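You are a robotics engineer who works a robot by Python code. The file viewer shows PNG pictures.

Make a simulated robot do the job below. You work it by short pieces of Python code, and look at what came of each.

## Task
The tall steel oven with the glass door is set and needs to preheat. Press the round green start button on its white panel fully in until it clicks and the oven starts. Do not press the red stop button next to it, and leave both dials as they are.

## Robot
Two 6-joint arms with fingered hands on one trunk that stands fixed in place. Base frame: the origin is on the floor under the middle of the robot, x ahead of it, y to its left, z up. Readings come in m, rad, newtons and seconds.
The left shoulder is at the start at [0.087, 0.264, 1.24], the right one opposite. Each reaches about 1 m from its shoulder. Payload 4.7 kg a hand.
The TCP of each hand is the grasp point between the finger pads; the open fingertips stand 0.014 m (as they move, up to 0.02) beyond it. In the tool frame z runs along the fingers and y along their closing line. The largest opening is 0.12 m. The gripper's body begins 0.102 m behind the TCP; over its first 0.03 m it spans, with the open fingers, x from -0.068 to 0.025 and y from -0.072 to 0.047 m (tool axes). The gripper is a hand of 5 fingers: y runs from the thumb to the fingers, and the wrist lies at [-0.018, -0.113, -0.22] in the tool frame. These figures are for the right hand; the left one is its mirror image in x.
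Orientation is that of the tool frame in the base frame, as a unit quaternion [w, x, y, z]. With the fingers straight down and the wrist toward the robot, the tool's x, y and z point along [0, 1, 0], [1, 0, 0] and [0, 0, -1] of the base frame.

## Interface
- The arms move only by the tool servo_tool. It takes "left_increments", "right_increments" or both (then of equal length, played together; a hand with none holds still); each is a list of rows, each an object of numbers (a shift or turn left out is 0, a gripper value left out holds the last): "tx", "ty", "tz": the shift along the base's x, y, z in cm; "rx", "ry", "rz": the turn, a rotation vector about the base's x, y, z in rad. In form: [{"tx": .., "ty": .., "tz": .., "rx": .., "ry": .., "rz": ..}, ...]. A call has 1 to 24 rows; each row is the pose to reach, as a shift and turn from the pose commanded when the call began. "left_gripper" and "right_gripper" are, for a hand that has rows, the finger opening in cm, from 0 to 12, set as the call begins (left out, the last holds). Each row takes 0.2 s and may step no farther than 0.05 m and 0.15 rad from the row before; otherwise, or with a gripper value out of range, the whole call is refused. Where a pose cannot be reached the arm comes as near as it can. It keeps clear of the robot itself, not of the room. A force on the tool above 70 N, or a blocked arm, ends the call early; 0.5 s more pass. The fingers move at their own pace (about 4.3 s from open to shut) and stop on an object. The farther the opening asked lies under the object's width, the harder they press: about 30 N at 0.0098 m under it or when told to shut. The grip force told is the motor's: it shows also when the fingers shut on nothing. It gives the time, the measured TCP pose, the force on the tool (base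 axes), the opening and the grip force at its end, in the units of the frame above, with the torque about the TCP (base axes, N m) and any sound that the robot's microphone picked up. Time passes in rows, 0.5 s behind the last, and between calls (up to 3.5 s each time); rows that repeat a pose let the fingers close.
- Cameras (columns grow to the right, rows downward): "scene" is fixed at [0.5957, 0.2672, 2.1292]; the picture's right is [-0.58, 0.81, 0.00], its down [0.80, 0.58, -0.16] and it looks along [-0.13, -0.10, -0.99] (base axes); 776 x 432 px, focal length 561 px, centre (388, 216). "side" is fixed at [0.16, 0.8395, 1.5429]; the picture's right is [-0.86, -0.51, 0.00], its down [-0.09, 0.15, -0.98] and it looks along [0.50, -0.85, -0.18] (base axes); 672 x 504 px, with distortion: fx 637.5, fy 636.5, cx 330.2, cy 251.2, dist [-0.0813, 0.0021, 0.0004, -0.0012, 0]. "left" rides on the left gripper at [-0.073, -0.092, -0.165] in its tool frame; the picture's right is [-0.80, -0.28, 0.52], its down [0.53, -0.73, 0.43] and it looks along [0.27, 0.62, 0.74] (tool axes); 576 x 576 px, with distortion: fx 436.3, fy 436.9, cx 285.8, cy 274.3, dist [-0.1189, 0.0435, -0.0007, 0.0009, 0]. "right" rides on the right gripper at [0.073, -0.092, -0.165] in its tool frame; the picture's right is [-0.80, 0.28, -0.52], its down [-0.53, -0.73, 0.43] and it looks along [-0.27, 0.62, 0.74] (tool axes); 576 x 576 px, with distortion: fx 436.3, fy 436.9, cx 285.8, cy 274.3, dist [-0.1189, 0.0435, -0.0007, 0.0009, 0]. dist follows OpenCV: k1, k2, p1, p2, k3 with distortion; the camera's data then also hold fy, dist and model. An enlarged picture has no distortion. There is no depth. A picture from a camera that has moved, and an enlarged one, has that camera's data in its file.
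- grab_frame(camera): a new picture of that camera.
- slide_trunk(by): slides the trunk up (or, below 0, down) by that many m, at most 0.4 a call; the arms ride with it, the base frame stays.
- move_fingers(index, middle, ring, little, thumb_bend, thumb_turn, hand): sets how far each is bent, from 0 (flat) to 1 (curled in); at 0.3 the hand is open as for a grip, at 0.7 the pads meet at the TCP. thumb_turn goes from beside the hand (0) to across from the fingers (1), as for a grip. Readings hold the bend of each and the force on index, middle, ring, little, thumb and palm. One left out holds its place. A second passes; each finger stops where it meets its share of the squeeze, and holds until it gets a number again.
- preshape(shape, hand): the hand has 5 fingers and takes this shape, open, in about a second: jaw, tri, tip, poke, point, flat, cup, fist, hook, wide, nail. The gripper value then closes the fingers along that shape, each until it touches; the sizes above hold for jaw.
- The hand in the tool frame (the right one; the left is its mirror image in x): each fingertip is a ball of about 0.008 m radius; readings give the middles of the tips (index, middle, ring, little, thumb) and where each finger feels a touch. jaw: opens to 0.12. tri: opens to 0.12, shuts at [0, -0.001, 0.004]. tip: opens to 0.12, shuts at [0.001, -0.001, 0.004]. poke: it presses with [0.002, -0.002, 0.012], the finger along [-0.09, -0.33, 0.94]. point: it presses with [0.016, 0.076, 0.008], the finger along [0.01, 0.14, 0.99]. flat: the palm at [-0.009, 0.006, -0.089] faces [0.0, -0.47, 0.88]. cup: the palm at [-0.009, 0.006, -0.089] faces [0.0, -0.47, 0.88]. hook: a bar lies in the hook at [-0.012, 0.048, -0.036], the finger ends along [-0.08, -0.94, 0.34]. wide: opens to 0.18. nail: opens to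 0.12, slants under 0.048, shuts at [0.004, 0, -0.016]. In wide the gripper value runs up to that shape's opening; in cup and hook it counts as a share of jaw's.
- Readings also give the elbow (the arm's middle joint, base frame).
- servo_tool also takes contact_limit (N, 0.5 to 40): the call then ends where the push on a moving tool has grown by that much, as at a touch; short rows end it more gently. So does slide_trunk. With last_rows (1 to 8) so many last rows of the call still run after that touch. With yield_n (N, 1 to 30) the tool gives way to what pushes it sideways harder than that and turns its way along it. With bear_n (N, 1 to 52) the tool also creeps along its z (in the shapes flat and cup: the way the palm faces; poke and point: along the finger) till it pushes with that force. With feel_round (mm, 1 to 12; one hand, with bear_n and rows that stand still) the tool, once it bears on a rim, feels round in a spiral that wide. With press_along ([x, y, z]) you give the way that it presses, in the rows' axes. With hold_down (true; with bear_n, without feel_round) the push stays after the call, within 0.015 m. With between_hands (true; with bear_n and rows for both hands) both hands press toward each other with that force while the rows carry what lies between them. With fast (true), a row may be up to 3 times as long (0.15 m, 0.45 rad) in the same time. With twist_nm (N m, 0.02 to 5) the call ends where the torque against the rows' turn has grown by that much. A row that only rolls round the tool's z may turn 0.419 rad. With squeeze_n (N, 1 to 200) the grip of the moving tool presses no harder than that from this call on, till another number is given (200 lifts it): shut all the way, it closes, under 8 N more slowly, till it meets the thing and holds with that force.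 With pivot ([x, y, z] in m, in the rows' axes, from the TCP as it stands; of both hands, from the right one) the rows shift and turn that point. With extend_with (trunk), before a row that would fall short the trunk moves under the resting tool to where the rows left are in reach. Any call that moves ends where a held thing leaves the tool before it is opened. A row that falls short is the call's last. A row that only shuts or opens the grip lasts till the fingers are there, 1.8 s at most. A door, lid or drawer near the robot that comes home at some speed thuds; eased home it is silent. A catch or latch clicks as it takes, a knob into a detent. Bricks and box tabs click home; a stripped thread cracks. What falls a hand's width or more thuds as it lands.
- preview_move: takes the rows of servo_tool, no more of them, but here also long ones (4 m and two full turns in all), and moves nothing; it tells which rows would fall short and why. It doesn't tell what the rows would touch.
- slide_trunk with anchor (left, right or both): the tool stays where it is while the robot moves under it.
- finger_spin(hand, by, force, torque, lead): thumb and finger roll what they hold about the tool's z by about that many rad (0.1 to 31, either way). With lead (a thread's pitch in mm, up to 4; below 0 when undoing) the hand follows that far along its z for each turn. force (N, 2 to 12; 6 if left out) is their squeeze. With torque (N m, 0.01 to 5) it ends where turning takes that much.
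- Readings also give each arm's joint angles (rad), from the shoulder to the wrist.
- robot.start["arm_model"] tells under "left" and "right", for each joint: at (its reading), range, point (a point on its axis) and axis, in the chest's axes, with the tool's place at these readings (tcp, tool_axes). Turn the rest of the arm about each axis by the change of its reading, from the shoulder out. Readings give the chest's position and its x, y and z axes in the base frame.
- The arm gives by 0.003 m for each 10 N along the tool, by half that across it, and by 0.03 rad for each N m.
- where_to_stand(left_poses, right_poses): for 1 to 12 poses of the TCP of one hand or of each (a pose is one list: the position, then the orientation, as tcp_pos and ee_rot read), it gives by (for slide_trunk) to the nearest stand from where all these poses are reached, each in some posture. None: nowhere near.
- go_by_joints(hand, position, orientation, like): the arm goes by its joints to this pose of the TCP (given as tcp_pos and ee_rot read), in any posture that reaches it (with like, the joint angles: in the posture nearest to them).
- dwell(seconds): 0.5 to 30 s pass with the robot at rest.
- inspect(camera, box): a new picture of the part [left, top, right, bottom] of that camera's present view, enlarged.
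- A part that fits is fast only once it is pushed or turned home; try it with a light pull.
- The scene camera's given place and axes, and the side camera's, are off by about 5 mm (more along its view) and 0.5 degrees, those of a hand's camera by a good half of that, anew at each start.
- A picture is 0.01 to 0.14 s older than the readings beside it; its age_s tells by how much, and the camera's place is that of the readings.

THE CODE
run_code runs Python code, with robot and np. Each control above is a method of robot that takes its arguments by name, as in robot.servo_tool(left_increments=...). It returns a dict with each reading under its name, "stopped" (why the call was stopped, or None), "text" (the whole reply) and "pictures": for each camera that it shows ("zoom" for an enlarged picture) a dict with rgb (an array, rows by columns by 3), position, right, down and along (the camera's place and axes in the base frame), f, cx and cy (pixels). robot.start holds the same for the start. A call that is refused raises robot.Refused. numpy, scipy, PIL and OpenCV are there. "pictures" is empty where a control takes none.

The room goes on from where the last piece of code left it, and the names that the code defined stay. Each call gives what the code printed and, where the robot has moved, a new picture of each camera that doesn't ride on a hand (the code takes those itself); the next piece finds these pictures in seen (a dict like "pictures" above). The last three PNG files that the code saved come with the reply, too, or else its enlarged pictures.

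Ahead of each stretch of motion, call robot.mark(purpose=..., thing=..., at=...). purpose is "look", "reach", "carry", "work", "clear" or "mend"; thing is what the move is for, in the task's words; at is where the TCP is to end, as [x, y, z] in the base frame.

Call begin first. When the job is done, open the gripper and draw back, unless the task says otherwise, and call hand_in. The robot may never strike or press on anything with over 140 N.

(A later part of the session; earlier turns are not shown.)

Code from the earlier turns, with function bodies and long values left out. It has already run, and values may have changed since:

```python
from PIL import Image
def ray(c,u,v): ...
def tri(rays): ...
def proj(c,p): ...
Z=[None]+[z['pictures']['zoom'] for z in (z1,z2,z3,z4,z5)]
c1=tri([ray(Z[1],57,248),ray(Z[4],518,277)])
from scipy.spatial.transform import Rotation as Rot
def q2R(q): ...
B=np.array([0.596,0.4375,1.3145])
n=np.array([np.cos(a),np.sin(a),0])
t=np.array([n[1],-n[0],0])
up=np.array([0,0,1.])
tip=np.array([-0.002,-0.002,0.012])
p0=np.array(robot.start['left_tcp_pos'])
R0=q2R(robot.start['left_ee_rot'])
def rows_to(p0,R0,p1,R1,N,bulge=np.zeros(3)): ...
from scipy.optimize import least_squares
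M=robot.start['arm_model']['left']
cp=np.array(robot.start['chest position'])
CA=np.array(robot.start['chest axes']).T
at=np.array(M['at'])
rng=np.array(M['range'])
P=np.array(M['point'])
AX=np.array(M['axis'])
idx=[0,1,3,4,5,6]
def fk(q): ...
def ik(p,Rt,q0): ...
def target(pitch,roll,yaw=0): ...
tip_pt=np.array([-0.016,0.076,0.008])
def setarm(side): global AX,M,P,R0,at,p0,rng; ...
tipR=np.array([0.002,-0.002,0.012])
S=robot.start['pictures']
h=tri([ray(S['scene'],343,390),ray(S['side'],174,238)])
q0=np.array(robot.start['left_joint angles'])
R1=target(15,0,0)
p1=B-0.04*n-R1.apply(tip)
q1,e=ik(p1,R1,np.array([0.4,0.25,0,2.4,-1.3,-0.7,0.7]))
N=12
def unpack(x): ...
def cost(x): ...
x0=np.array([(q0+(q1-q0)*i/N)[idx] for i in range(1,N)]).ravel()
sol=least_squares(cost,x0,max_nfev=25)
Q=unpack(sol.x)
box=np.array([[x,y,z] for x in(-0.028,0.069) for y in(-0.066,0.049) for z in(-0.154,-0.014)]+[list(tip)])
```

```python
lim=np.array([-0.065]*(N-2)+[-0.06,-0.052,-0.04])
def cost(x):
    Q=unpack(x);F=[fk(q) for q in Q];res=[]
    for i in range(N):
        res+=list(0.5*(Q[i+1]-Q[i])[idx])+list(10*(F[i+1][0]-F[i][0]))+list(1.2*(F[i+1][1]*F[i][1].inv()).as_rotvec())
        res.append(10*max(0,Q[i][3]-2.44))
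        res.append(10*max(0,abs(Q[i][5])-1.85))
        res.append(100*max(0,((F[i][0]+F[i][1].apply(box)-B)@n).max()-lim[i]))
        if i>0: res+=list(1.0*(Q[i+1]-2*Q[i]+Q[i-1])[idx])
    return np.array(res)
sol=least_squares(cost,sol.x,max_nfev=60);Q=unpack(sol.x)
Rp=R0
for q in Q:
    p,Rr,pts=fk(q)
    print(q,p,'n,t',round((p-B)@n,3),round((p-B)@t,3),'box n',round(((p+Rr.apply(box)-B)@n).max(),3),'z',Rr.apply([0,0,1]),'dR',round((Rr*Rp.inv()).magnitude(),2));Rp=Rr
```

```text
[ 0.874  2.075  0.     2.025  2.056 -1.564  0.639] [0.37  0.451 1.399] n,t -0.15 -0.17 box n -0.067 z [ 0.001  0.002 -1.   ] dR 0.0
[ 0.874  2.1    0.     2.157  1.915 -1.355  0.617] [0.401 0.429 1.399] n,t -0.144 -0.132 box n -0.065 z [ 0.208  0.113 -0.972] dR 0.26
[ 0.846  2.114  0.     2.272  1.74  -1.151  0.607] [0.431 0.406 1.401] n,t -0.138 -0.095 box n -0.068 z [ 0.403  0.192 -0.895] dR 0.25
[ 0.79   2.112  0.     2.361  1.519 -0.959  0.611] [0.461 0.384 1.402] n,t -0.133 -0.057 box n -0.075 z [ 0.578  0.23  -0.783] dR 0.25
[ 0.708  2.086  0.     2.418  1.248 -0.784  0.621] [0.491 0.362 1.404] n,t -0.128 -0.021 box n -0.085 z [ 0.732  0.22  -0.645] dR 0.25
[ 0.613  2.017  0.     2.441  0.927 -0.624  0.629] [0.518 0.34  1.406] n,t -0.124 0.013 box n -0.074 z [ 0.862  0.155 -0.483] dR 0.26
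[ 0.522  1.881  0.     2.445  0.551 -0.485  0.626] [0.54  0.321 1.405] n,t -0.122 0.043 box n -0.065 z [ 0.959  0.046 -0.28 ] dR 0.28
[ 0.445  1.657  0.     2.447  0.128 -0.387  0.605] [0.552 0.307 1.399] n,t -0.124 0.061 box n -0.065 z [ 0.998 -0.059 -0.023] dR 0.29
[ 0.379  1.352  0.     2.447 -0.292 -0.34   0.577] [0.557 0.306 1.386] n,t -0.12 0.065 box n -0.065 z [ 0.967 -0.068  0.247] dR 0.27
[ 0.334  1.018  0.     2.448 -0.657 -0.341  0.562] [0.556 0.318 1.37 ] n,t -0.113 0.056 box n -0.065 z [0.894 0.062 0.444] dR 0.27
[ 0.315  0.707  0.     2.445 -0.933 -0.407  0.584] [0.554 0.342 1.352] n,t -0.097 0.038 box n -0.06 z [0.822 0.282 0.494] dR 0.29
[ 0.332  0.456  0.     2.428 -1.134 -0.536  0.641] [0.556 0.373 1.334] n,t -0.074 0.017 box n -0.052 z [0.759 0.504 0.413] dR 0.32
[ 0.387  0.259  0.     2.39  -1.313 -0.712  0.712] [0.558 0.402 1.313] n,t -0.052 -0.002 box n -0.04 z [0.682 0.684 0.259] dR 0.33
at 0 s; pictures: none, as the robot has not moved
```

```python
Qa=Q.copy()
fdir=np.array([0.09,-0.33,0.94]);fdir/=np.linalg.norm(fdir)
def plan(cone,Qi):
    def unp(x):
        Q=np.zeros((N+1,7));Q[0]=q0;Q[1:][:,idx]=x.reshape(N,6);return Q
    def cost(x):
        Q=unp(x);F=[fk(q) for q in Q];res=[]
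        for i in range(N+1):
            if i<N: res+=list(0.5*(Q[i+1]-Q[i])[idx])+list(10*(F[i+1][0]-F[i][0]))+list(1.2*(F[i+1][1]*F[i][1].inv()).as_rotvec())
            res.append(20*max(0,Q[i][3]-2.44))
            res.append(100*max(0,((F[i][0]+F[i][1].apply(box)-B)@n).max()-lim[i]) if i<N-3 else 100*max(0,((F[i][0]+F[i][1].apply(tip)-B)@n)-lim[i]))
            if 0<i<N: res+=list(1.0*(Q[i+1]-2*Q[i]+Q[i-1])[idx])
        res+=list(200*(F[-1][0]+F[-1][1].apply(tip)-(B-0.04*n)))
        res.append(30*max(0,np.arccos(np.clip(F[-1][1].apply(fdir)@n,-1,1))-np.radians(cone)))
        return np.array(res)
    s=least_squares(cost,Qi[1:][:,idx].ravel(),max_nfev=60);Q=unp(s.x);Rp=R0;print('cone',cone,s.cost)
    for q in Q:
        p,Rr,pts=fk(q)
        print(q,p,'box n',round(((p+Rr.apply(box)-B)@n).max(),3),'f',Rr.apply(fdir),'y',Rr.apply([0,1,0]),'dR',round((Rr*Rp.inv()).magnitude(),2));Rp=Rr
    print('elbow',pts[3],'wrist',pts[5],'cam',p+Rr.apply([-0.073,-0.092,-0.165]))
    return Q
Qb=plan(8,Qa);Qc=plan(18,Qb)
```

```text
cone 8 1.1030960899767122
[ 0.874  2.075  0.     2.025  2.056 -1.564  0.639] [0.37  0.451 1.399] box n -0.067 f [-0.329  0.092 -0.94 ] y [1.    0.001 0.001] dR 0.0
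[ 0.848  2.12   0.     2.123  1.967 -1.398  0.648] [0.391 0.435 1.396] box n -0.065 f [-0.2    0.175 -0.964] y [ 0.991 -0.042  0.129] dR 0.16
[ 0.812  2.163  0.     2.213  1.86  -1.233  0.67 ] [0.413 0.42  1.393] box n -0.065 f [-0.069  0.253 -0.965] y [ 0.964 -0.104  0.245] dR 0.15
[ 0.762  2.202  0.     2.291  1.729 -1.072  0.709] [0.434 0.405 1.39 ] box n -0.066 f [ 0.058  0.32  -0.946] y [ 0.922 -0.179  0.344] dR 0.15
[ 0.7    2.235  0.     2.353  1.568 -0.92   0.766] [0.455 0.39  1.388] box n -0.067 f [ 0.18   0.374 -0.91 ] y [ 0.866 -0.266  0.424] dR 0.14
[ 0.629  2.257  0.     2.397  1.379 -0.784  0.838] [0.475 0.376 1.386] box n -0.069 f [ 0.296  0.409 -0.863] y [ 0.797 -0.36   0.484] dR 0.14
[ 0.557  2.259  0.     2.423  1.16  -0.668  0.921] [0.495 0.362 1.385] box n -0.072 f [ 0.408  0.424 -0.809] y [ 0.715 -0.459  0.527] dR 0.14
[ 0.49   2.224  0.     2.436  0.91  -0.577  1.002] [0.514 0.349 1.383] box n -0.075 f [ 0.524  0.415 -0.744] y [ 0.611 -0.559  0.561] dR 0.15
[ 0.432  2.12   0.     2.443  0.609 -0.52   1.065] [0.533 0.338 1.38 ] box n -0.065 f [ 0.658  0.377 -0.652] y [ 0.465 -0.652  0.598] dR 0.18
[ 0.349  1.88   0.     2.441  0.204 -0.533  1.062] [0.562 0.347 1.367] box n -0.033 f [ 0.805  0.341 -0.485] y [ 0.281 -0.705  0.651] dR 0.23
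[ 0.27   1.556  0.     2.441 -0.238 -0.546  1.004] [0.578 0.359 1.351] box n -0.014 f [ 0.912  0.329 -0.245] y [ 0.082 -0.706  0.703] dR 0.28
[ 0.218  1.183  0.     2.443 -0.651 -0.546  0.9  ] [0.573 0.373 1.334] box n -0.014 f [ 0.911  0.413 -0.001] y [-0.059 -0.666  0.744] dR 0.31
[ 0.198  0.802  0.     2.444 -0.999 -0.602  0.755] [0.557 0.404 1.313] box n -0.025 f [0.761 0.639 0.111] y [-0.067 -0.578  0.813] dR 0.36
elbow [0.179 0.57  0.95 ] wrist [0.37  0.393 1.149] cam [0.464 0.339 1.145]
cone 18 0.810280917576953
[ 0.874  2.075  0.     2.025  2.056 -1.564  0.639] [0.37  0.451 1.399] box n -0.067 f [-0.329  0.092 -0.94 ] y [1.    0.001 0.001] dR 0.0
[ 0.846  2.119  0.     2.12   1.971 -1.41   0.652] [0.39  0.437 1.394] box n -0.065 f [-0.213  0.171 -0.962] y [ 0.992 -0.034  0.117] dR 0.14
[ 0.81   2.162  0.     2.209  1.872 -1.256  0.676] [0.409 0.422 1.39 ] box n -0.065 f [-0.096  0.247 -0.964] y [ 0.971 -0.087  0.224] dR 0.14
[ 0.762  2.202  0.     2.286  1.75  -1.106  0.714] [0.429 0.409 1.386] box n -0.065 f [ 0.019  0.314 -0.949] y [ 0.936 -0.152  0.316] dR 0.13
[ 0.701  2.237  0.     2.348  1.603 -0.964  0.768] [0.449 0.396 1.382] box n -0.065 f [ 0.129  0.369 -0.92 ] y [ 0.891 -0.229  0.392] dR 0.13
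[ 0.631  2.263  0.     2.394  1.43  -0.834  0.836] [0.469 0.384 1.378] box n -0.065 f [ 0.233  0.411 -0.881] y [ 0.837 -0.312  0.45 ] dR 0.12
[ 0.555  2.278  0.     2.422  1.23  -0.721  0.916] [0.488 0.373 1.375] box n -0.065 f [ 0.333  0.437 -0.835] y [ 0.772 -0.401  0.493] dR 0.12
[ 0.478  2.271  0.     2.437  0.998 -0.629  1.006] [0.508 0.363 1.372] box n -0.065 f [ 0.434  0.448 -0.782] y [ 0.693 -0.493  0.525] dR 0.13
[ 0.403  2.224  0.     2.442  0.715 -0.562  1.101] [0.528 0.355 1.368] box n -0.065 f [ 0.548  0.439 -0.712] y [ 0.589 -0.587  0.555] dR 0.15
[ 0.308  2.101  0.     2.44   0.338 -0.552  1.183] [0.554 0.359 1.358] box n -0.038 f [ 0.679  0.426 -0.598] y [ 0.453 -0.669  0.589] dR 0.18
[ 0.202  1.943  0.     2.441 -0.096 -0.568  1.261] [0.571 0.365 1.345] box n -0.018 f [ 0.805  0.402 -0.436] y [ 0.29  -0.729  0.62 ] dR 0.21
[ 0.085  1.779  0.     2.443 -0.546 -0.612  1.332] [0.572 0.376 1.332] box n -0.01 f [ 0.889  0.393 -0.235] y [ 0.133 -0.763  0.633] dR 0.22
[-0.063  1.629  0.     2.442 -0.963 -0.741  1.38 ] [0.556 0.407 1.316] box n -0.006 f [ 0.889  0.456 -0.029] y [ 0.042 -0.763  0.645] dR 0.24
elbow [0.094 0.694 1.257] wrist [0.332 0.47  1.229] cam [0.405 0.405 1.181]
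at 0 s; pictures: none, as the robot has not moved
```

```python
from scipy.interpolate import CubicSpline
R1=target(20,15,-5);p1=B-0.04*n-R1.apply(tip)
q1,e=ik(p1,R1,np.array([0.4,0.25,0,2.4,-1.3,-0.7,0.7]));print(p1,q1,e,R1.apply(fdir))
lim=np.array([-0.06]*(N-2)+[-0.055,-0.048,-0.035])
sol=least_squares(cost,Qa[1:-1][:,idx].ravel(),max_nfev=60);Q=unpack(sol.x)
cs=CubicSpline(np.linspace(0,1,N+1),Q)
ss=np.linspace(0,1,241);FF=[fk(cs(s)) for s in ss]
L=np.r_[0,np.cumsum([(FF[i+1][1]*FF[i][1].inv()).magnitude() for i in range(240)])];print(L[-1])
w=np.array([0.55,0.85]+[1]*20+[0.85,0.55]);u=np.cumsum(w)/w.sum()
rows=[];off=p0-fk(q0)[0]
for k in u:
    s=np.interp(k*L[-1],L,ss);p,Rr,pts=fk(cs(s));p=p+off*(1-k)
    d=(p-p0)*100;r=(Rr*R0.inv()).as_rotvec()
    rows.append(dict(zip(('tx','ty','tz','rx','ry','rz'),map(float,np.r_[d,r]))))
    print(cs(s),p,round(((p+Rr.apply(box)-B)@n).max(),3),'cam',p+Rr.apply([-0.073,-0.092,-0.165]))
print(robot.preview_move(left_increments=rows)['text'])
```

```text
[0.557 0.403 1.313] [ 0.291  0.532  0.     2.453 -1.024 -0.671  0.613] 1.6748011607689234e-12 [0.706 0.708 0.012]
3.1360685671518604
[ 0.874  2.084  0.     2.064  2.017 -1.504  0.628] [0.383 0.449 1.396] -0.06 cam [0.28  0.372 1.552]
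[ 0.871  2.096  0.     2.123  1.952 -1.41   0.614] [0.397 0.44  1.395] -0.058 cam [0.277 0.359 1.537]
[ 0.86   2.108  0.     2.19   1.867 -1.301  0.6  ] [0.414 0.429 1.395] -0.058 cam [0.275 0.346 1.517]
[ 0.842  2.118  0.     2.251  1.772 -1.193  0.591] [0.43  0.418 1.395] -0.059 cam [0.275 0.337 1.497]
[ 0.815  2.124  0.     2.306  1.663 -1.088  0.586] [0.446 0.407 1.395] -0.062 cam [0.277 0.33  1.476]
[ 0.78   2.126  0.     2.354  1.54  -0.985  0.586] [0.462 0.395 1.395] -0.066 cam [0.281 0.326 1.456]
[ 0.737  2.121  0.     2.391  1.402 -0.888  0.588] [0.478 0.384 1.396] -0.07 cam [0.288 0.326 1.435]
[ 0.688  2.109  0.     2.419  1.252 -0.796  0.591] [0.494 0.373 1.396] -0.076 cam [0.297 0.328 1.416]
[ 0.635  2.087  0.     2.436  1.09  -0.71   0.594] [0.508 0.362 1.397] -0.073 cam [0.308 0.333 1.397]
[ 0.582  2.052  0.     2.442  0.919 -0.629  0.596] [0.523 0.352 1.397] -0.066 cam [0.321 0.341 1.378]
[ 0.532  2.001  0.     2.443  0.741 -0.556  0.595] [0.535 0.343 1.397] -0.06 cam [0.336 0.35  1.36 ]
[ 0.49   1.937  0.     2.444  0.558 -0.494  0.591] [0.544 0.334 1.396] -0.057 cam [0.351 0.359 1.34 ]
[ 0.452  1.856  0.     2.446  0.369 -0.444  0.584] [0.551 0.326 1.394] -0.057 cam [0.367 0.367 1.32 ]
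[ 0.415  1.751  0.     2.446  0.168 -0.404  0.573] [0.556 0.32  1.39 ] -0.058 cam [0.385 0.374 1.296]
[ 0.378  1.617  0.     2.446 -0.045 -0.375  0.559] [0.56  0.318 1.384] -0.058 cam [0.405 0.378 1.269]
[ 0.344  1.461  0.     2.446 -0.258 -0.358  0.543] [0.562 0.32  1.377] -0.058 cam [0.424 0.378 1.241]
[ 0.315  1.29   0.     2.447 -0.457 -0.354  0.53 ] [0.562 0.324 1.369] -0.058 cam [0.441 0.372 1.213]
[ 0.292  1.121  0.     2.446 -0.627 -0.366  0.525] [0.561 0.333 1.36 ] -0.056 cam [0.454 0.362 1.19 ]
[ 0.278  0.966  0.     2.446 -0.762 -0.393  0.528] [0.56  0.344 1.35 ] -0.054 cam [0.464 0.348 1.172]
[ 0.271  0.831  0.     2.447 -0.864 -0.435  0.537] [0.559 0.356 1.342] -0.051 cam [0.47  0.334 1.161]
[ 0.271  0.719  0.     2.449 -0.937 -0.491  0.553] [0.558 0.37  1.334] -0.047 cam [0.475 0.321 1.155]
[ 0.276  0.628  0.     2.451 -0.986 -0.559  0.575] [0.557 0.383 1.325] -0.043 cam [0.478 0.309 1.154]
[ 0.284  0.565  0.     2.452 -1.013 -0.625  0.597] [0.557 0.395 1.318] -0.039 cam [0.48  0.3   1.157]
[ 0.291  0.532  0.     2.453 -1.024 -0.671  0.613] [0.557 0.403 1.313] -0.036 cam [0.482 0.295 1.159]
every row is in reach
left fingertips at the last pose, as now bent (base frame): [[0.558, 0.372, 1.376], [0.546, 0.388, 1.381], [0.53, 0.399, 1.386], [0.502, 0.402, 1.382], [0.565, 0.431, 1.252]]
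at 0 s; pictures: scene, side
```

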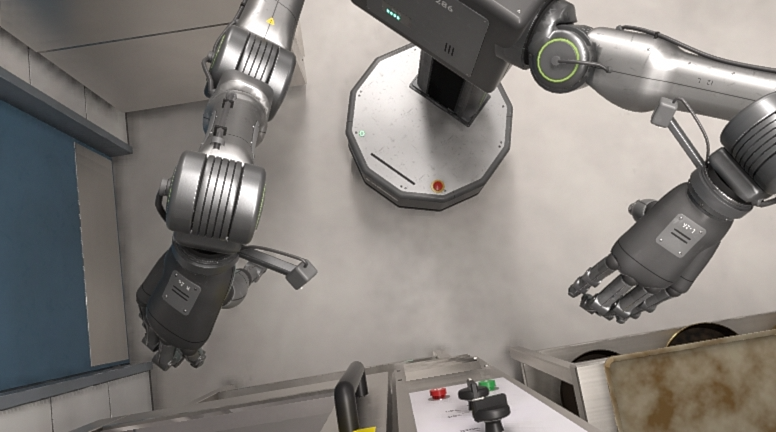

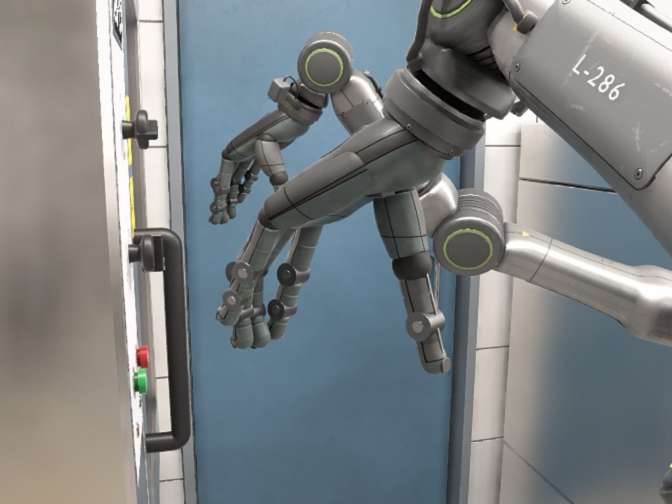

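```python
robot.mark(purpose='reach',thing='green start button',at=[float(x) for x in p1])
r=robot.preshape(shape='poke',hand='left');print(r['stopped'],r['left_fingertips'],r['left_tcp_pos'])
r=robot.servo_tool(left_increments=rows);print(r['text'])
za=robot.inspect(camera='scene',box=[400,330,560,422]);zb=robot.inspect(camera='side',box=[100,310,260,430]);zc=robot.grab_frame(camera='left')
Image.fromarray(za['pictures']['zoom']['rgb']).save('a.png');Image.fromarray(zb['pictures']['zoom']['rgb']).save('b.png');Image.fromarray(zc['pictures']['left']['rgb']).save('c.png')
```

```text
None [[-0.0025, 0.0074, 0.0052], [0.0108, -0.0042, -0.0505], [0.0303, -0.0083, -0.0602], [0.0453, -0.01, -0.0684], [-0.0122, 0.0001, -0.0457]] [0.3744, 0.4542, 1.3959]
clock: 7.8
left_tcp_pos: [0.5555, 0.4022, 1.3138]
left_ee_rot: [0.271, 0.341, 0.478, 0.763]
left_force: [-1.0, 0.2, -0.1]
left_moment: [-0.02, 0.02, -0.04]
left_grip_width: 0.0
left_grasp_force: 0.0
left_shape: poke
left_bend: [0.71, 0.93, 0.95, 0.96, 1.0, 1.0]
left_finger forces: [0.0, 0.0, 0.1, 0.0, 0.0, 0.0]
left_fingertips: [[-0.003, 0.0002, 0.0029], [0.011, -0.0054, -0.0569], [0.0294, -0.009, -0.0653], [0.0439, -0.0108, -0.0736], [-0.0066, -0.0035, -0.0489]]
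left_joint angles: [0.295, 0.532, 0.0, 2.477, -0.997, -0.681, 0.574]
left_elbow: [0.2272, 0.4738, 0.8936]
right_tcp_pos: [0.7259, 0.1022, 1.4223]
right_ee_rot: [0.0, 0.707, 0.707, -0.001]
right_force: [0.2, 0.1, -0.9]
right_moment: [0.04, 0.01, 0.01]
right_grip_width: 0.1195
right_grasp_force: 0.0
right_shape: jaw
right_bend: [0.3, 0.3, 0.3, 0.3, 0.3, 0.97]
right_finger forces: [0.0, 0.1, 0.0, 0.0, 0.0, 0.0]
right_fingertips: [[0.0067, 0.0684, 0.0038], [-0.0136, 0.0679, 0.0051], [-0.0332, 0.0698, -0.0004], [-0.051, 0.0667, -0.022], [0.0004, -0.0691, 0.0026]]
right_joint angles: [1.967, -0.012, 0.0, 0.749, 0.159, -1.983, 0.55]
right_elbow: [0.4553, -0.078, 1.4033]
left joints allow a turn about the tool's z of: [0.175, -2.618]
trunk travel left (down, up): [-0.709, 0.231]
chest position: [0.0062, 0.003, 1.2337]
chest axes: [[1.0, 0.0, -0.0041], [0.0, 1.0, -0.0019], [0.0041, 0.0019, 1.0]]
at 8 s; pictures: scene, side, a.png, b.png, c.png
```

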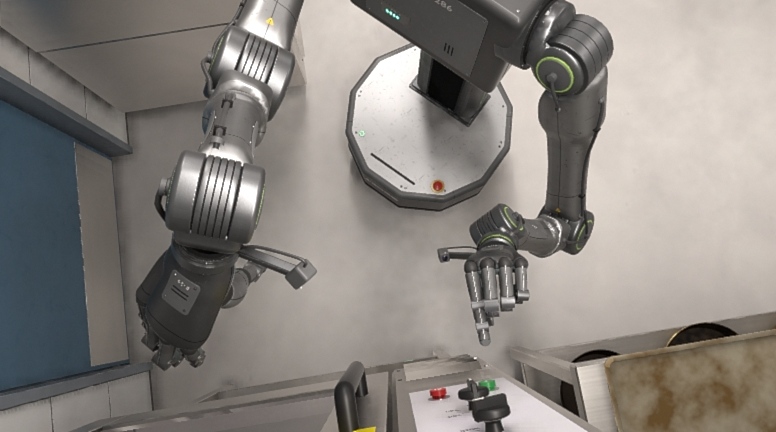

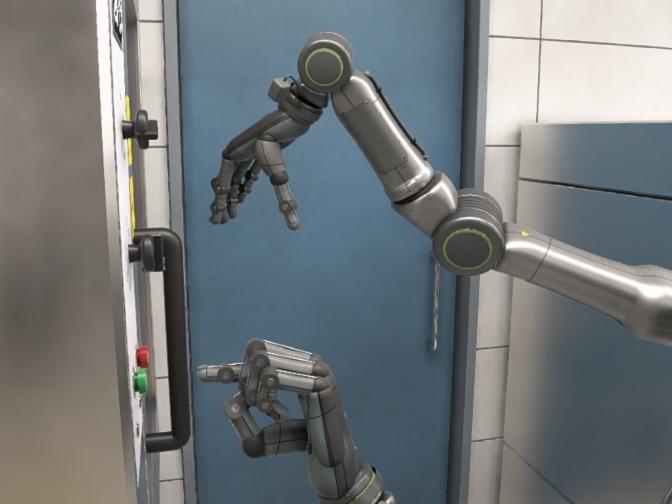

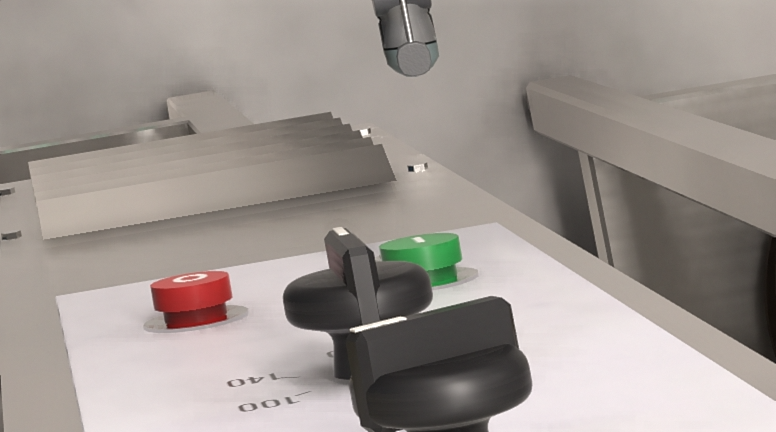

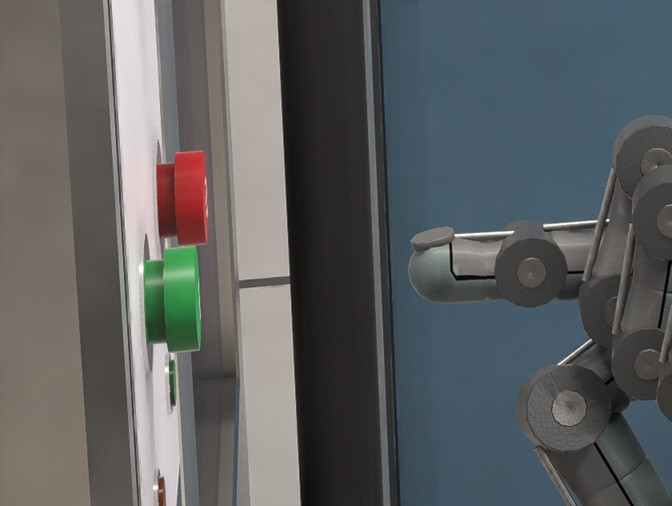

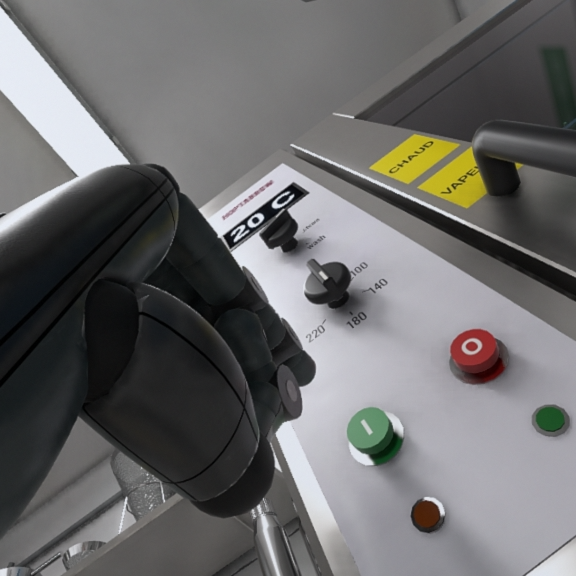

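```python
A_,B_,C_=za['pictures']['zoom'],zb['pictures']['zoom'],zc['pictures']['left']
pc=np.array(r['left_tcp_pos']);Rc=q2R(r['left_ee_rot'])
ball=pc+Rc.apply(r['left_fingertips'][0])
fb=tri([ray(A_,411,52),ray(B_,436,274)]);gb=tri([ray(A_,419,240),ray(B_,198,299)])
print('ball',ball,fb,'button',gb)
g2=tri([ray(C_,367,427),ray(Z[3],208,380)]);print('hand cams',g2)
for d in (gb[0]-fb[0],g2[0]-ball,B-ball): print(round(d@n,4),round(d@t,4),round(d[2],4))
before=robot.inspect(camera='left',box=[200,170,576,546])['pictures']['zoom']
Image.fromarray(before['rgb']).save('before.png')
```

```text
ball [0.56  0.401 1.314] (array([0.553, 0.406, 1.318]), [0.0028, 0.0028]) button (array([0.596, 0.439, 1.315]), [0.0021, 0.0021])
hand cams (array([0.604, 0.438, 1.309]), [0.0007, 0.0007])
0.0539 0.0074 -0.0036
0.0568 0.0054 -0.0054
0.0512 0.0004 0.0004
at 8 s; pictures: before.png
```

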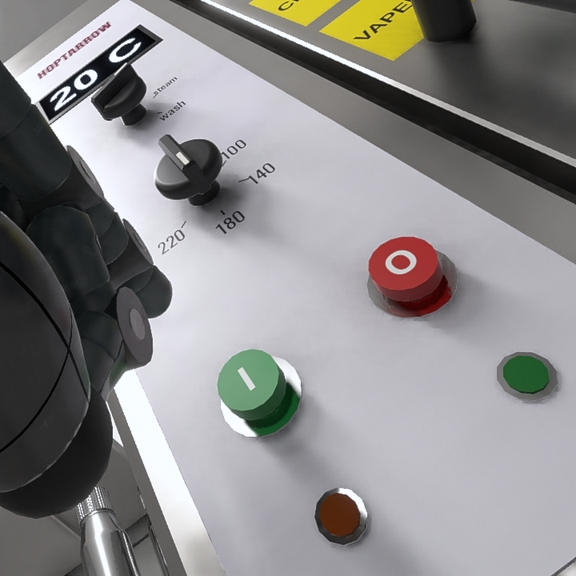

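```python
corr=0.0063*t-0.0042*up
ds=[0.005,0.01,0.015,0.02,0.025,0.03,0.035,0.039,0.042,0.045,0.047,0.049,0.051,0.0525,0.054,0.0555,0.057,0.0585,0.06,0.0615,0.063]
pr=[]
for d in ds:
    v=(n*d+corr*min(1,d/0.03))*100
    pr.append(dict(tx=float(v[0]),ty=float(v[1]),tz=float(v[2])))
robot.mark(purpose='work',thing='green start button',at=[float(x) for x in pc+corr+0.054*n])
r=robot.servo_tool(left_increments=pr,contact_limit=18);print(r['text'])
pp=np.array(r['left_tcp_pos']);print((pp-pc)@n,(pp-pc)@t,(pp-pc)[2])
za=robot.inspect(camera='scene',box=[400,330,560,422]);zb=robot.inspect(camera='side',box=[100,310,260,430]);zc=robot.grab_frame(camera='left')
Image.fromarray(za['pictures']['zoom']['rgb']).save('a.png');Image.fromarray(zb['pictures']['zoom']['rgb']).save('b.png');Image.fromarray(zc['pictures']['left']['rgb']).save('c.png')
```

```text
clock: 12.8
left_tcp_pos: [0.599, 0.4354, 1.3099]
left_ee_rot: [0.272, 0.342, 0.476, 0.763]
left_force: [-3.8, -3.8, -1.5]
left_moment: [0.02, 0.02, -0.02]
left_grip_width: 0.0
left_grasp_force: 0.0
left_shape: poke
left_bend: [0.71, 0.93, 0.95, 0.96, 1.0, 1.0]
left_finger forces: [5.3, 0.1, 0.1, 0.0, 0.0, 0.0]
left_fingertips: [[-0.0018, 0.0011, 0.0043], [0.011, -0.0054, -0.0569], [0.0294, -0.009, -0.0653], [0.0439, -0.0108, -0.0736], [-0.0066, -0.0035, -0.0489]]
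left_touch: [[-0.0022, 0.0049, 0.0126], -, -, -, -]
left_joint angles: [0.305, 0.632, 0.0, 2.321, -1.129, -0.668, 0.834]
left_elbow: [0.2293, 0.5101, 0.9183]
right_tcp_pos: [0.7249, 0.1022, 1.4222]
right_ee_rot: [0.0, 0.706, 0.708, -0.001]
right_force: [0.1, 0.1, 0.0]
right_moment: [-0.01, -0.03, -0.03]
right_grip_width: 0.1195
right_grasp_force: 0.0
right_shape: jaw
right_bend: [0.3, 0.3, 0.3, 0.3, 0.3, 0.97]
right_finger forces: [0.1, 0.0, 0.1, 0.0, 0.1, 0.0]
right_fingertips: [[0.0067, 0.0684, 0.0038], [-0.0136, 0.0679, 0.0051], [-0.0332, 0.0698, -0.0004], [-0.051, 0.0667, -0.022], [0.0004, -0.0691, 0.0026]]
right_joint angles: [1.969, -0.012, 0.0, 0.744, 0.157, -1.979, 0.55]
right_elbow: [0.4532, -0.0775, 1.405]
left joints allow a turn about the tool's z of: [1.396, -2.618]
trunk travel left (down, up): [-0.71, 0.23]
chest position: [0.006, 0.0026, 1.2337]
chest axes: [[1.0, 0.0002, -0.0038], [-0.0002, 1.0, -0.0015], [0.0038, 0.0015, 1.0]]
heard: click
stopped in row 21 (left hand): the force on the tool changed by as much as was asked; the commanded pose now lies on the row's line, as far along as the tool got
0.05422229593697697 0.007377846794484776 -0.0039000000000000146
at 13 s; pictures: scene, side, a.png, b.png, c.png
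```

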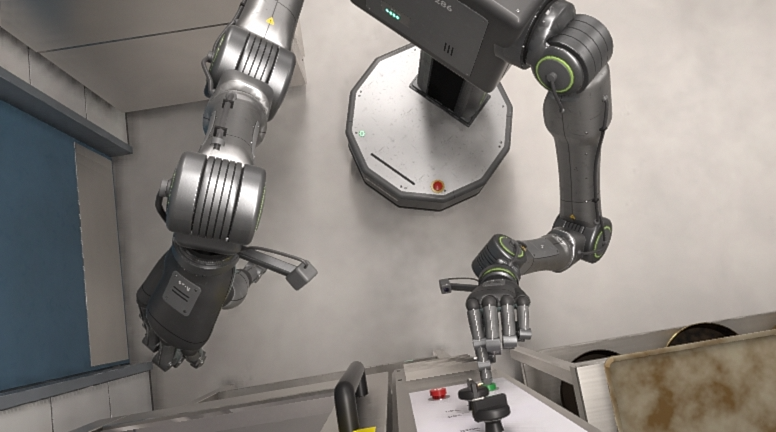

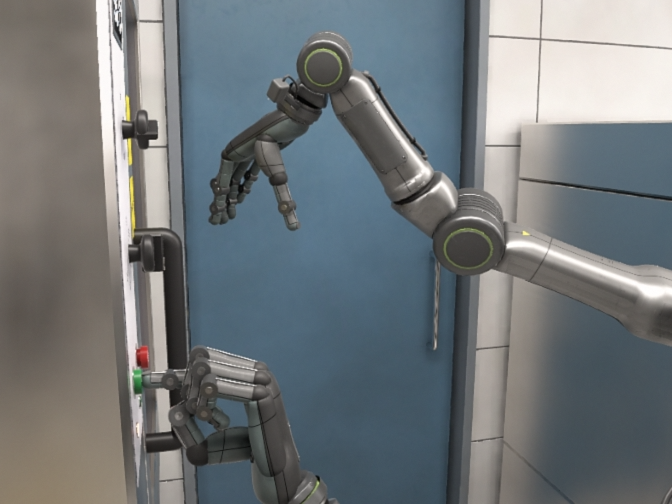

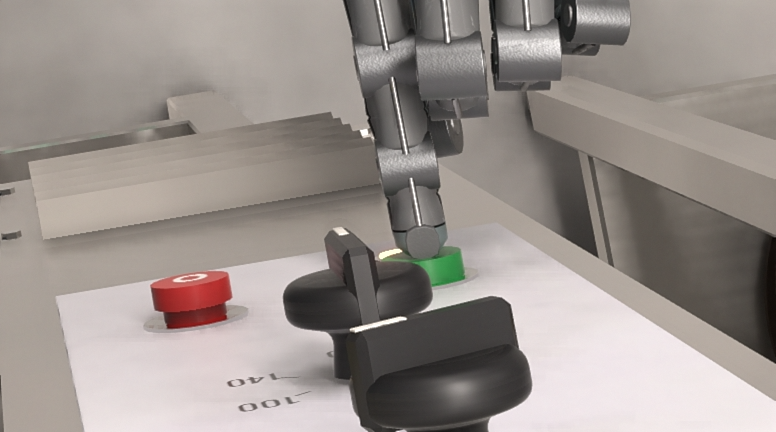

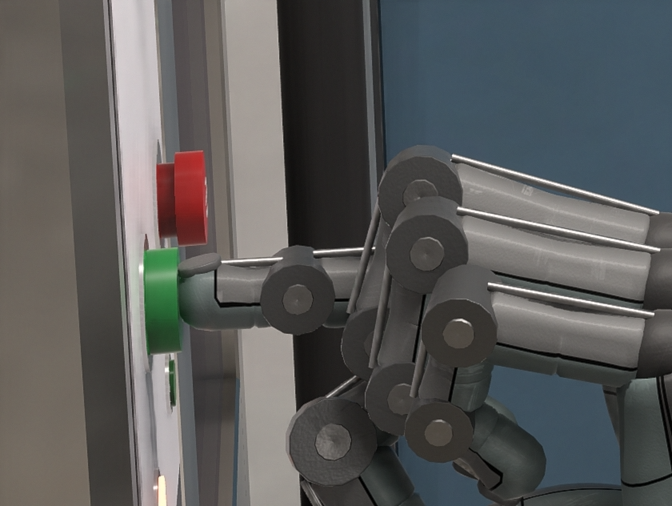

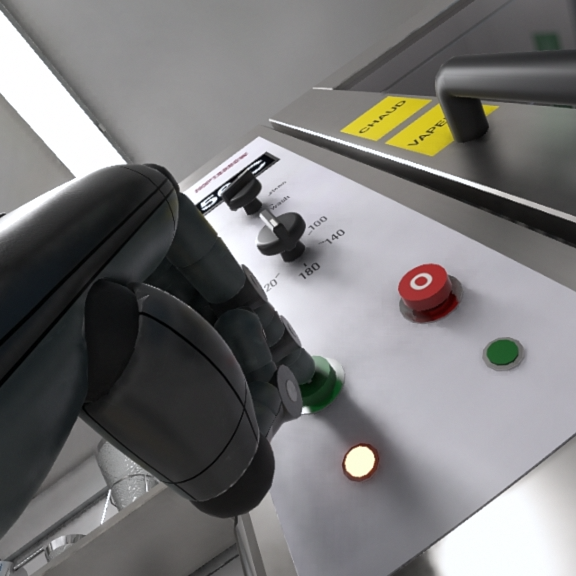

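```python
qn=np.array(r['left_joint angles']);Rn=q2R(r['left_ee_rot'])
def back(db,dt,dz,yaw,K=10):
    out=[]
    for i in range(1,K+1):
        u=i/K;s=0.5*u+0.5*(3*u*u-2*u**3);s2=max(0,(s-0.2)/0.8)**1.3
        v=(-n*db*s+(t*dt+up*dz)*s2)*100
        out.append(dict(tx=float(v[0]),ty=float(v[1]),tz=float(v[2]),rz=float(yaw*s2)))
    return out
for a_ in ((0.13,0,-0.06,0),(0.13,0.04,-0.04,0.1),(0.13,0.03,-0.03,0.25),(0.13,0,-0.05,0.25),(0.13,0.02,-0.07,0),(0.13,0,-0.09,0)):
    q,e=ik(pp-n*a_[0]+t*a_[1]+up*a_[2],Rot.from_rotvec(up*a_[3])*Rn,qn)
    print(a_,q,fk(q)[2][3],robot.preview_move(left_increments=back(*a_))['text'].split('\n')[0])
```

```text
(0.13, 0, -0.06, 0) [ 0.103  0.133  0.     2.533 -1.193 -0.336  0.524] [0.148 0.322 0.816] left hand would fall short: row 9, 10 (row 9: joint 3 at its end (1 is at the shoulder); short by 0.015 m and 0.0 rad; the last pose is in reach with the trunk moved by 0.05 m; with extend_with the robot looks for a place from which the rows are in reach)
(0.13, 0.04, -0.04, 0.1) [ 0.226 -0.055  0.     2.468 -1.145 -0.28   0.237] [0.196 0.238 0.824] every row is in reach
(0.13, 0.03, -0.03, 0.25) [ 0.262 -0.124  0.     2.458 -1.318 -0.302  0.22 ] [0.208 0.208 0.831] every row is in reach
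(0.13, 0, -0.05, 0.25) [ 0.173 -0.06   0.     2.494 -1.411 -0.321  0.387] [0.174 0.238 0.819] every row is in reach
(0.13, 0.02, -0.07, 0) [ 0.108  0.054  0.     2.481 -1.321 -0.262  0.609] [0.149 0.288 0.813] every row is in reach
(0.13, 0, -0.09, 0) [ 0.03   0.096  0.     2.48  -1.574 -0.274  0.912] [0.116 0.308 0.809] every row is in reach
at 13 s; pictures: scene, side
```

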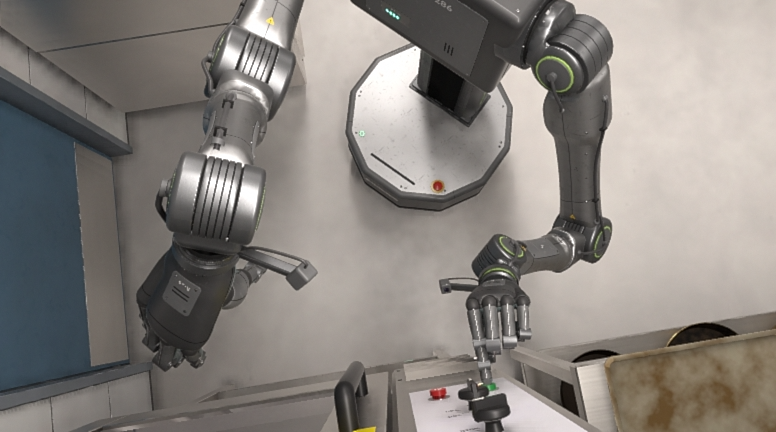

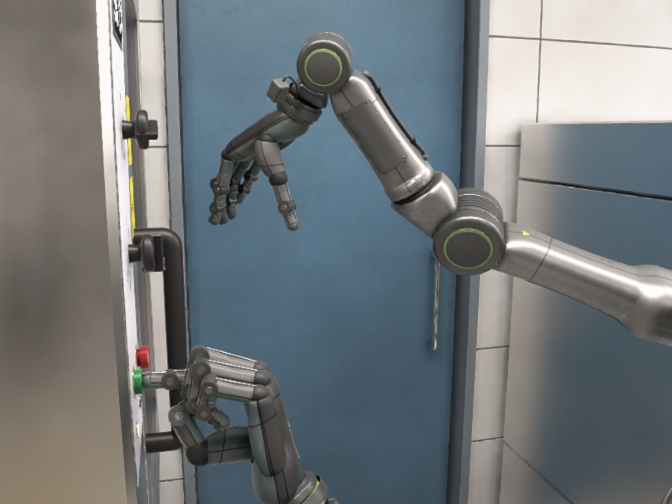

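```python
a_=(0.14,0.035,-0.065,0.08);br=back(*a_)
tx=robot.preview_move(left_increments=br)['text'];print(tx)
assert tx.startswith('every row')
robot.mark(purpose='clear',thing='green start button',at=[float(x) for x in pp-n*a_[0]+t*a_[1]+up*a_[2]])
r=robot.servo_tool(left_increments=br);print(r['stopped'],r['left_tcp_pos'],r['left_force'],[l for l in r['text'].split('\n') if 'heard' in l])
if r['stopped'] is None:
    r=robot.preshape(shape='jaw',hand='left');print(r['text'])
zb=robot.inspect(camera='side',box=[60,90,300,450]);zc=robot.grab_frame(camera='left');zd=robot.inspect(camera='left',box=[200,170,500,470])
Image.fromarray(zb['pictures']['zoom']['rgb']).save('b.png');Image.fromarray(zc['pictures']['left']['rgb']).save('c.png');Image.fromarray(zd['pictures']['zoom']['rgb']).save('d.png')
```

```text
every row is in reach
left fingertips at the last pose, as now bent (base frame): [[0.53, 0.314, 1.247], [0.478, 0.289, 1.226], [0.458, 0.297, 1.224], [0.443, 0.303, 1.224], [0.495, 0.28, 1.224]]
None [0.5261, 0.3126, 1.2468] [1.0, 0.1, -0.7] []
clock: 16.3
left_tcp_pos: [0.5264, 0.3127, 1.2465]
left_ee_rot: [0.242, 0.322, 0.492, 0.772]
left_force: [0.0, 0.0, 0.2]
left_moment: [0.0, 0.03, 0.01]
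left_grip_width: 0.1093
left_grasp_force: 0.0
left_shape: jaw
left_bend: [0.31, 0.36, 0.34, 0.4, 0.33, 0.98]
left_finger forces: [0.0, 0.0, 0.0, 0.0, 0.0, 0.0]
left_fingertips: [[-0.0063, 0.0671, 0.0042], [0.0129, 0.0591, 0.005], [0.0322, 0.0636, 0.0019], [0.0508, 0.0564, -0.0169], [0.0001, -0.0657, 0.0032]]
left_joint angles: [0.141, -0.105, 0.0, 2.477, -1.335, -0.197, 0.447]
left_elbow: [0.1614, 0.2207, 0.8132]
right_tcp_pos: [0.7249, 0.1023, 1.4223]
right_ee_rot: [0.0, 0.707, 0.707, -0.001]
right_force: [-0.4, 0.3, 0.2]
right_moment: [-0.03, -0.03, -0.01]
right_grip_width: 0.1195
right_grasp_force: 0.1
right_shape: jaw
right_bend: [0.3, 0.3, 0.3, 0.3, 0.3, 0.97]
right_finger forces: [0.0, 0.0, 0.0, 0.0, 0.0, 0.1]
right_fingertips: [[0.0067, 0.0684, 0.0038], [-0.0136, 0.0679, 0.0051], [-0.0332, 0.0698, -0.0004], [-0.051, 0.0667, -0.022], [0.0004, -0.0691, 0.0026]]
right_joint angles: [1.972, -0.014, 0.0, 0.737, 0.157, -1.977, 0.552]
right_elbow: [0.4514, -0.0764, 1.4033]
trunk travel left (down, up): [-0.71, 0.23]
chest position: [0.005, 0.0023, 1.2336]
chest axes: [[1.0, 0.0, -0.0039], [0.0, 1.0, -0.0011], [0.0039, 0.0011, 1.0]]
at 16 s; pictures: scene, side, b.png, c.png, d.png
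```

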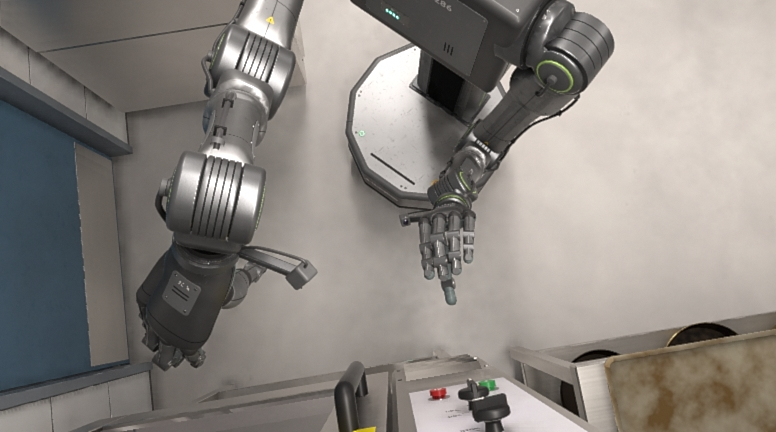

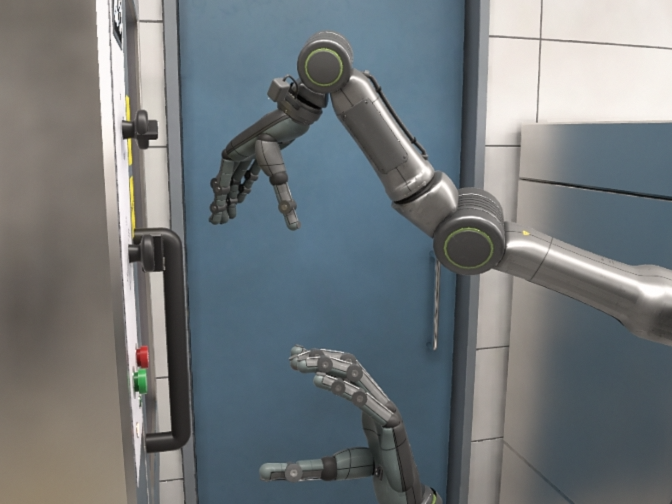

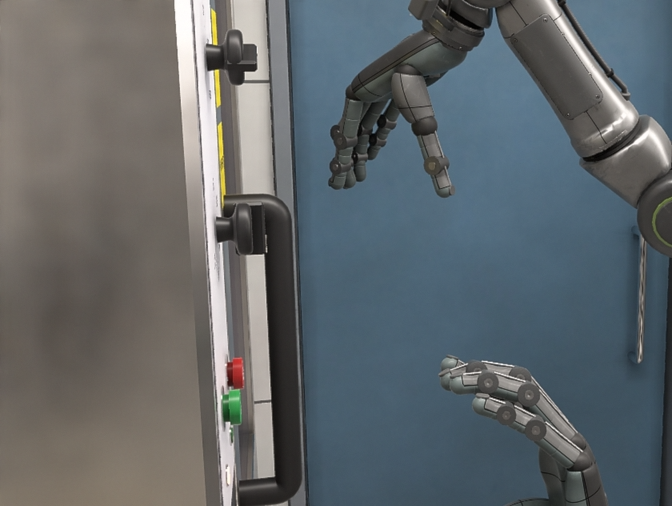

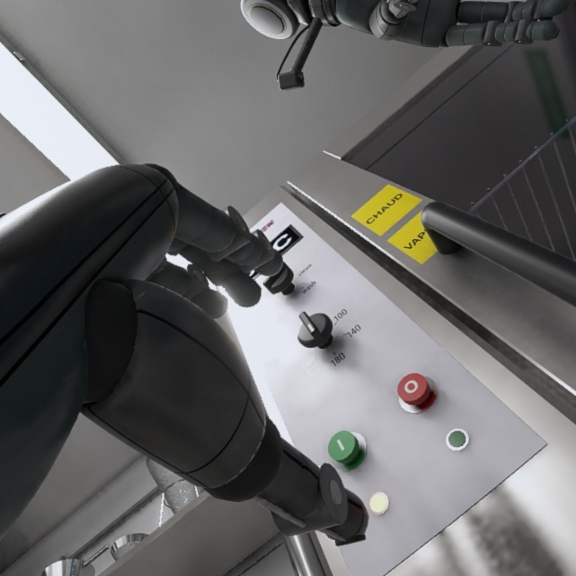

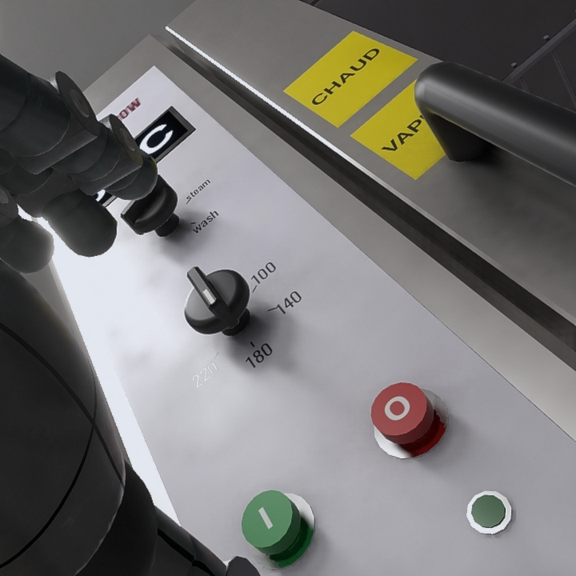

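Request:
hand_in()

```text
Handed in.
```

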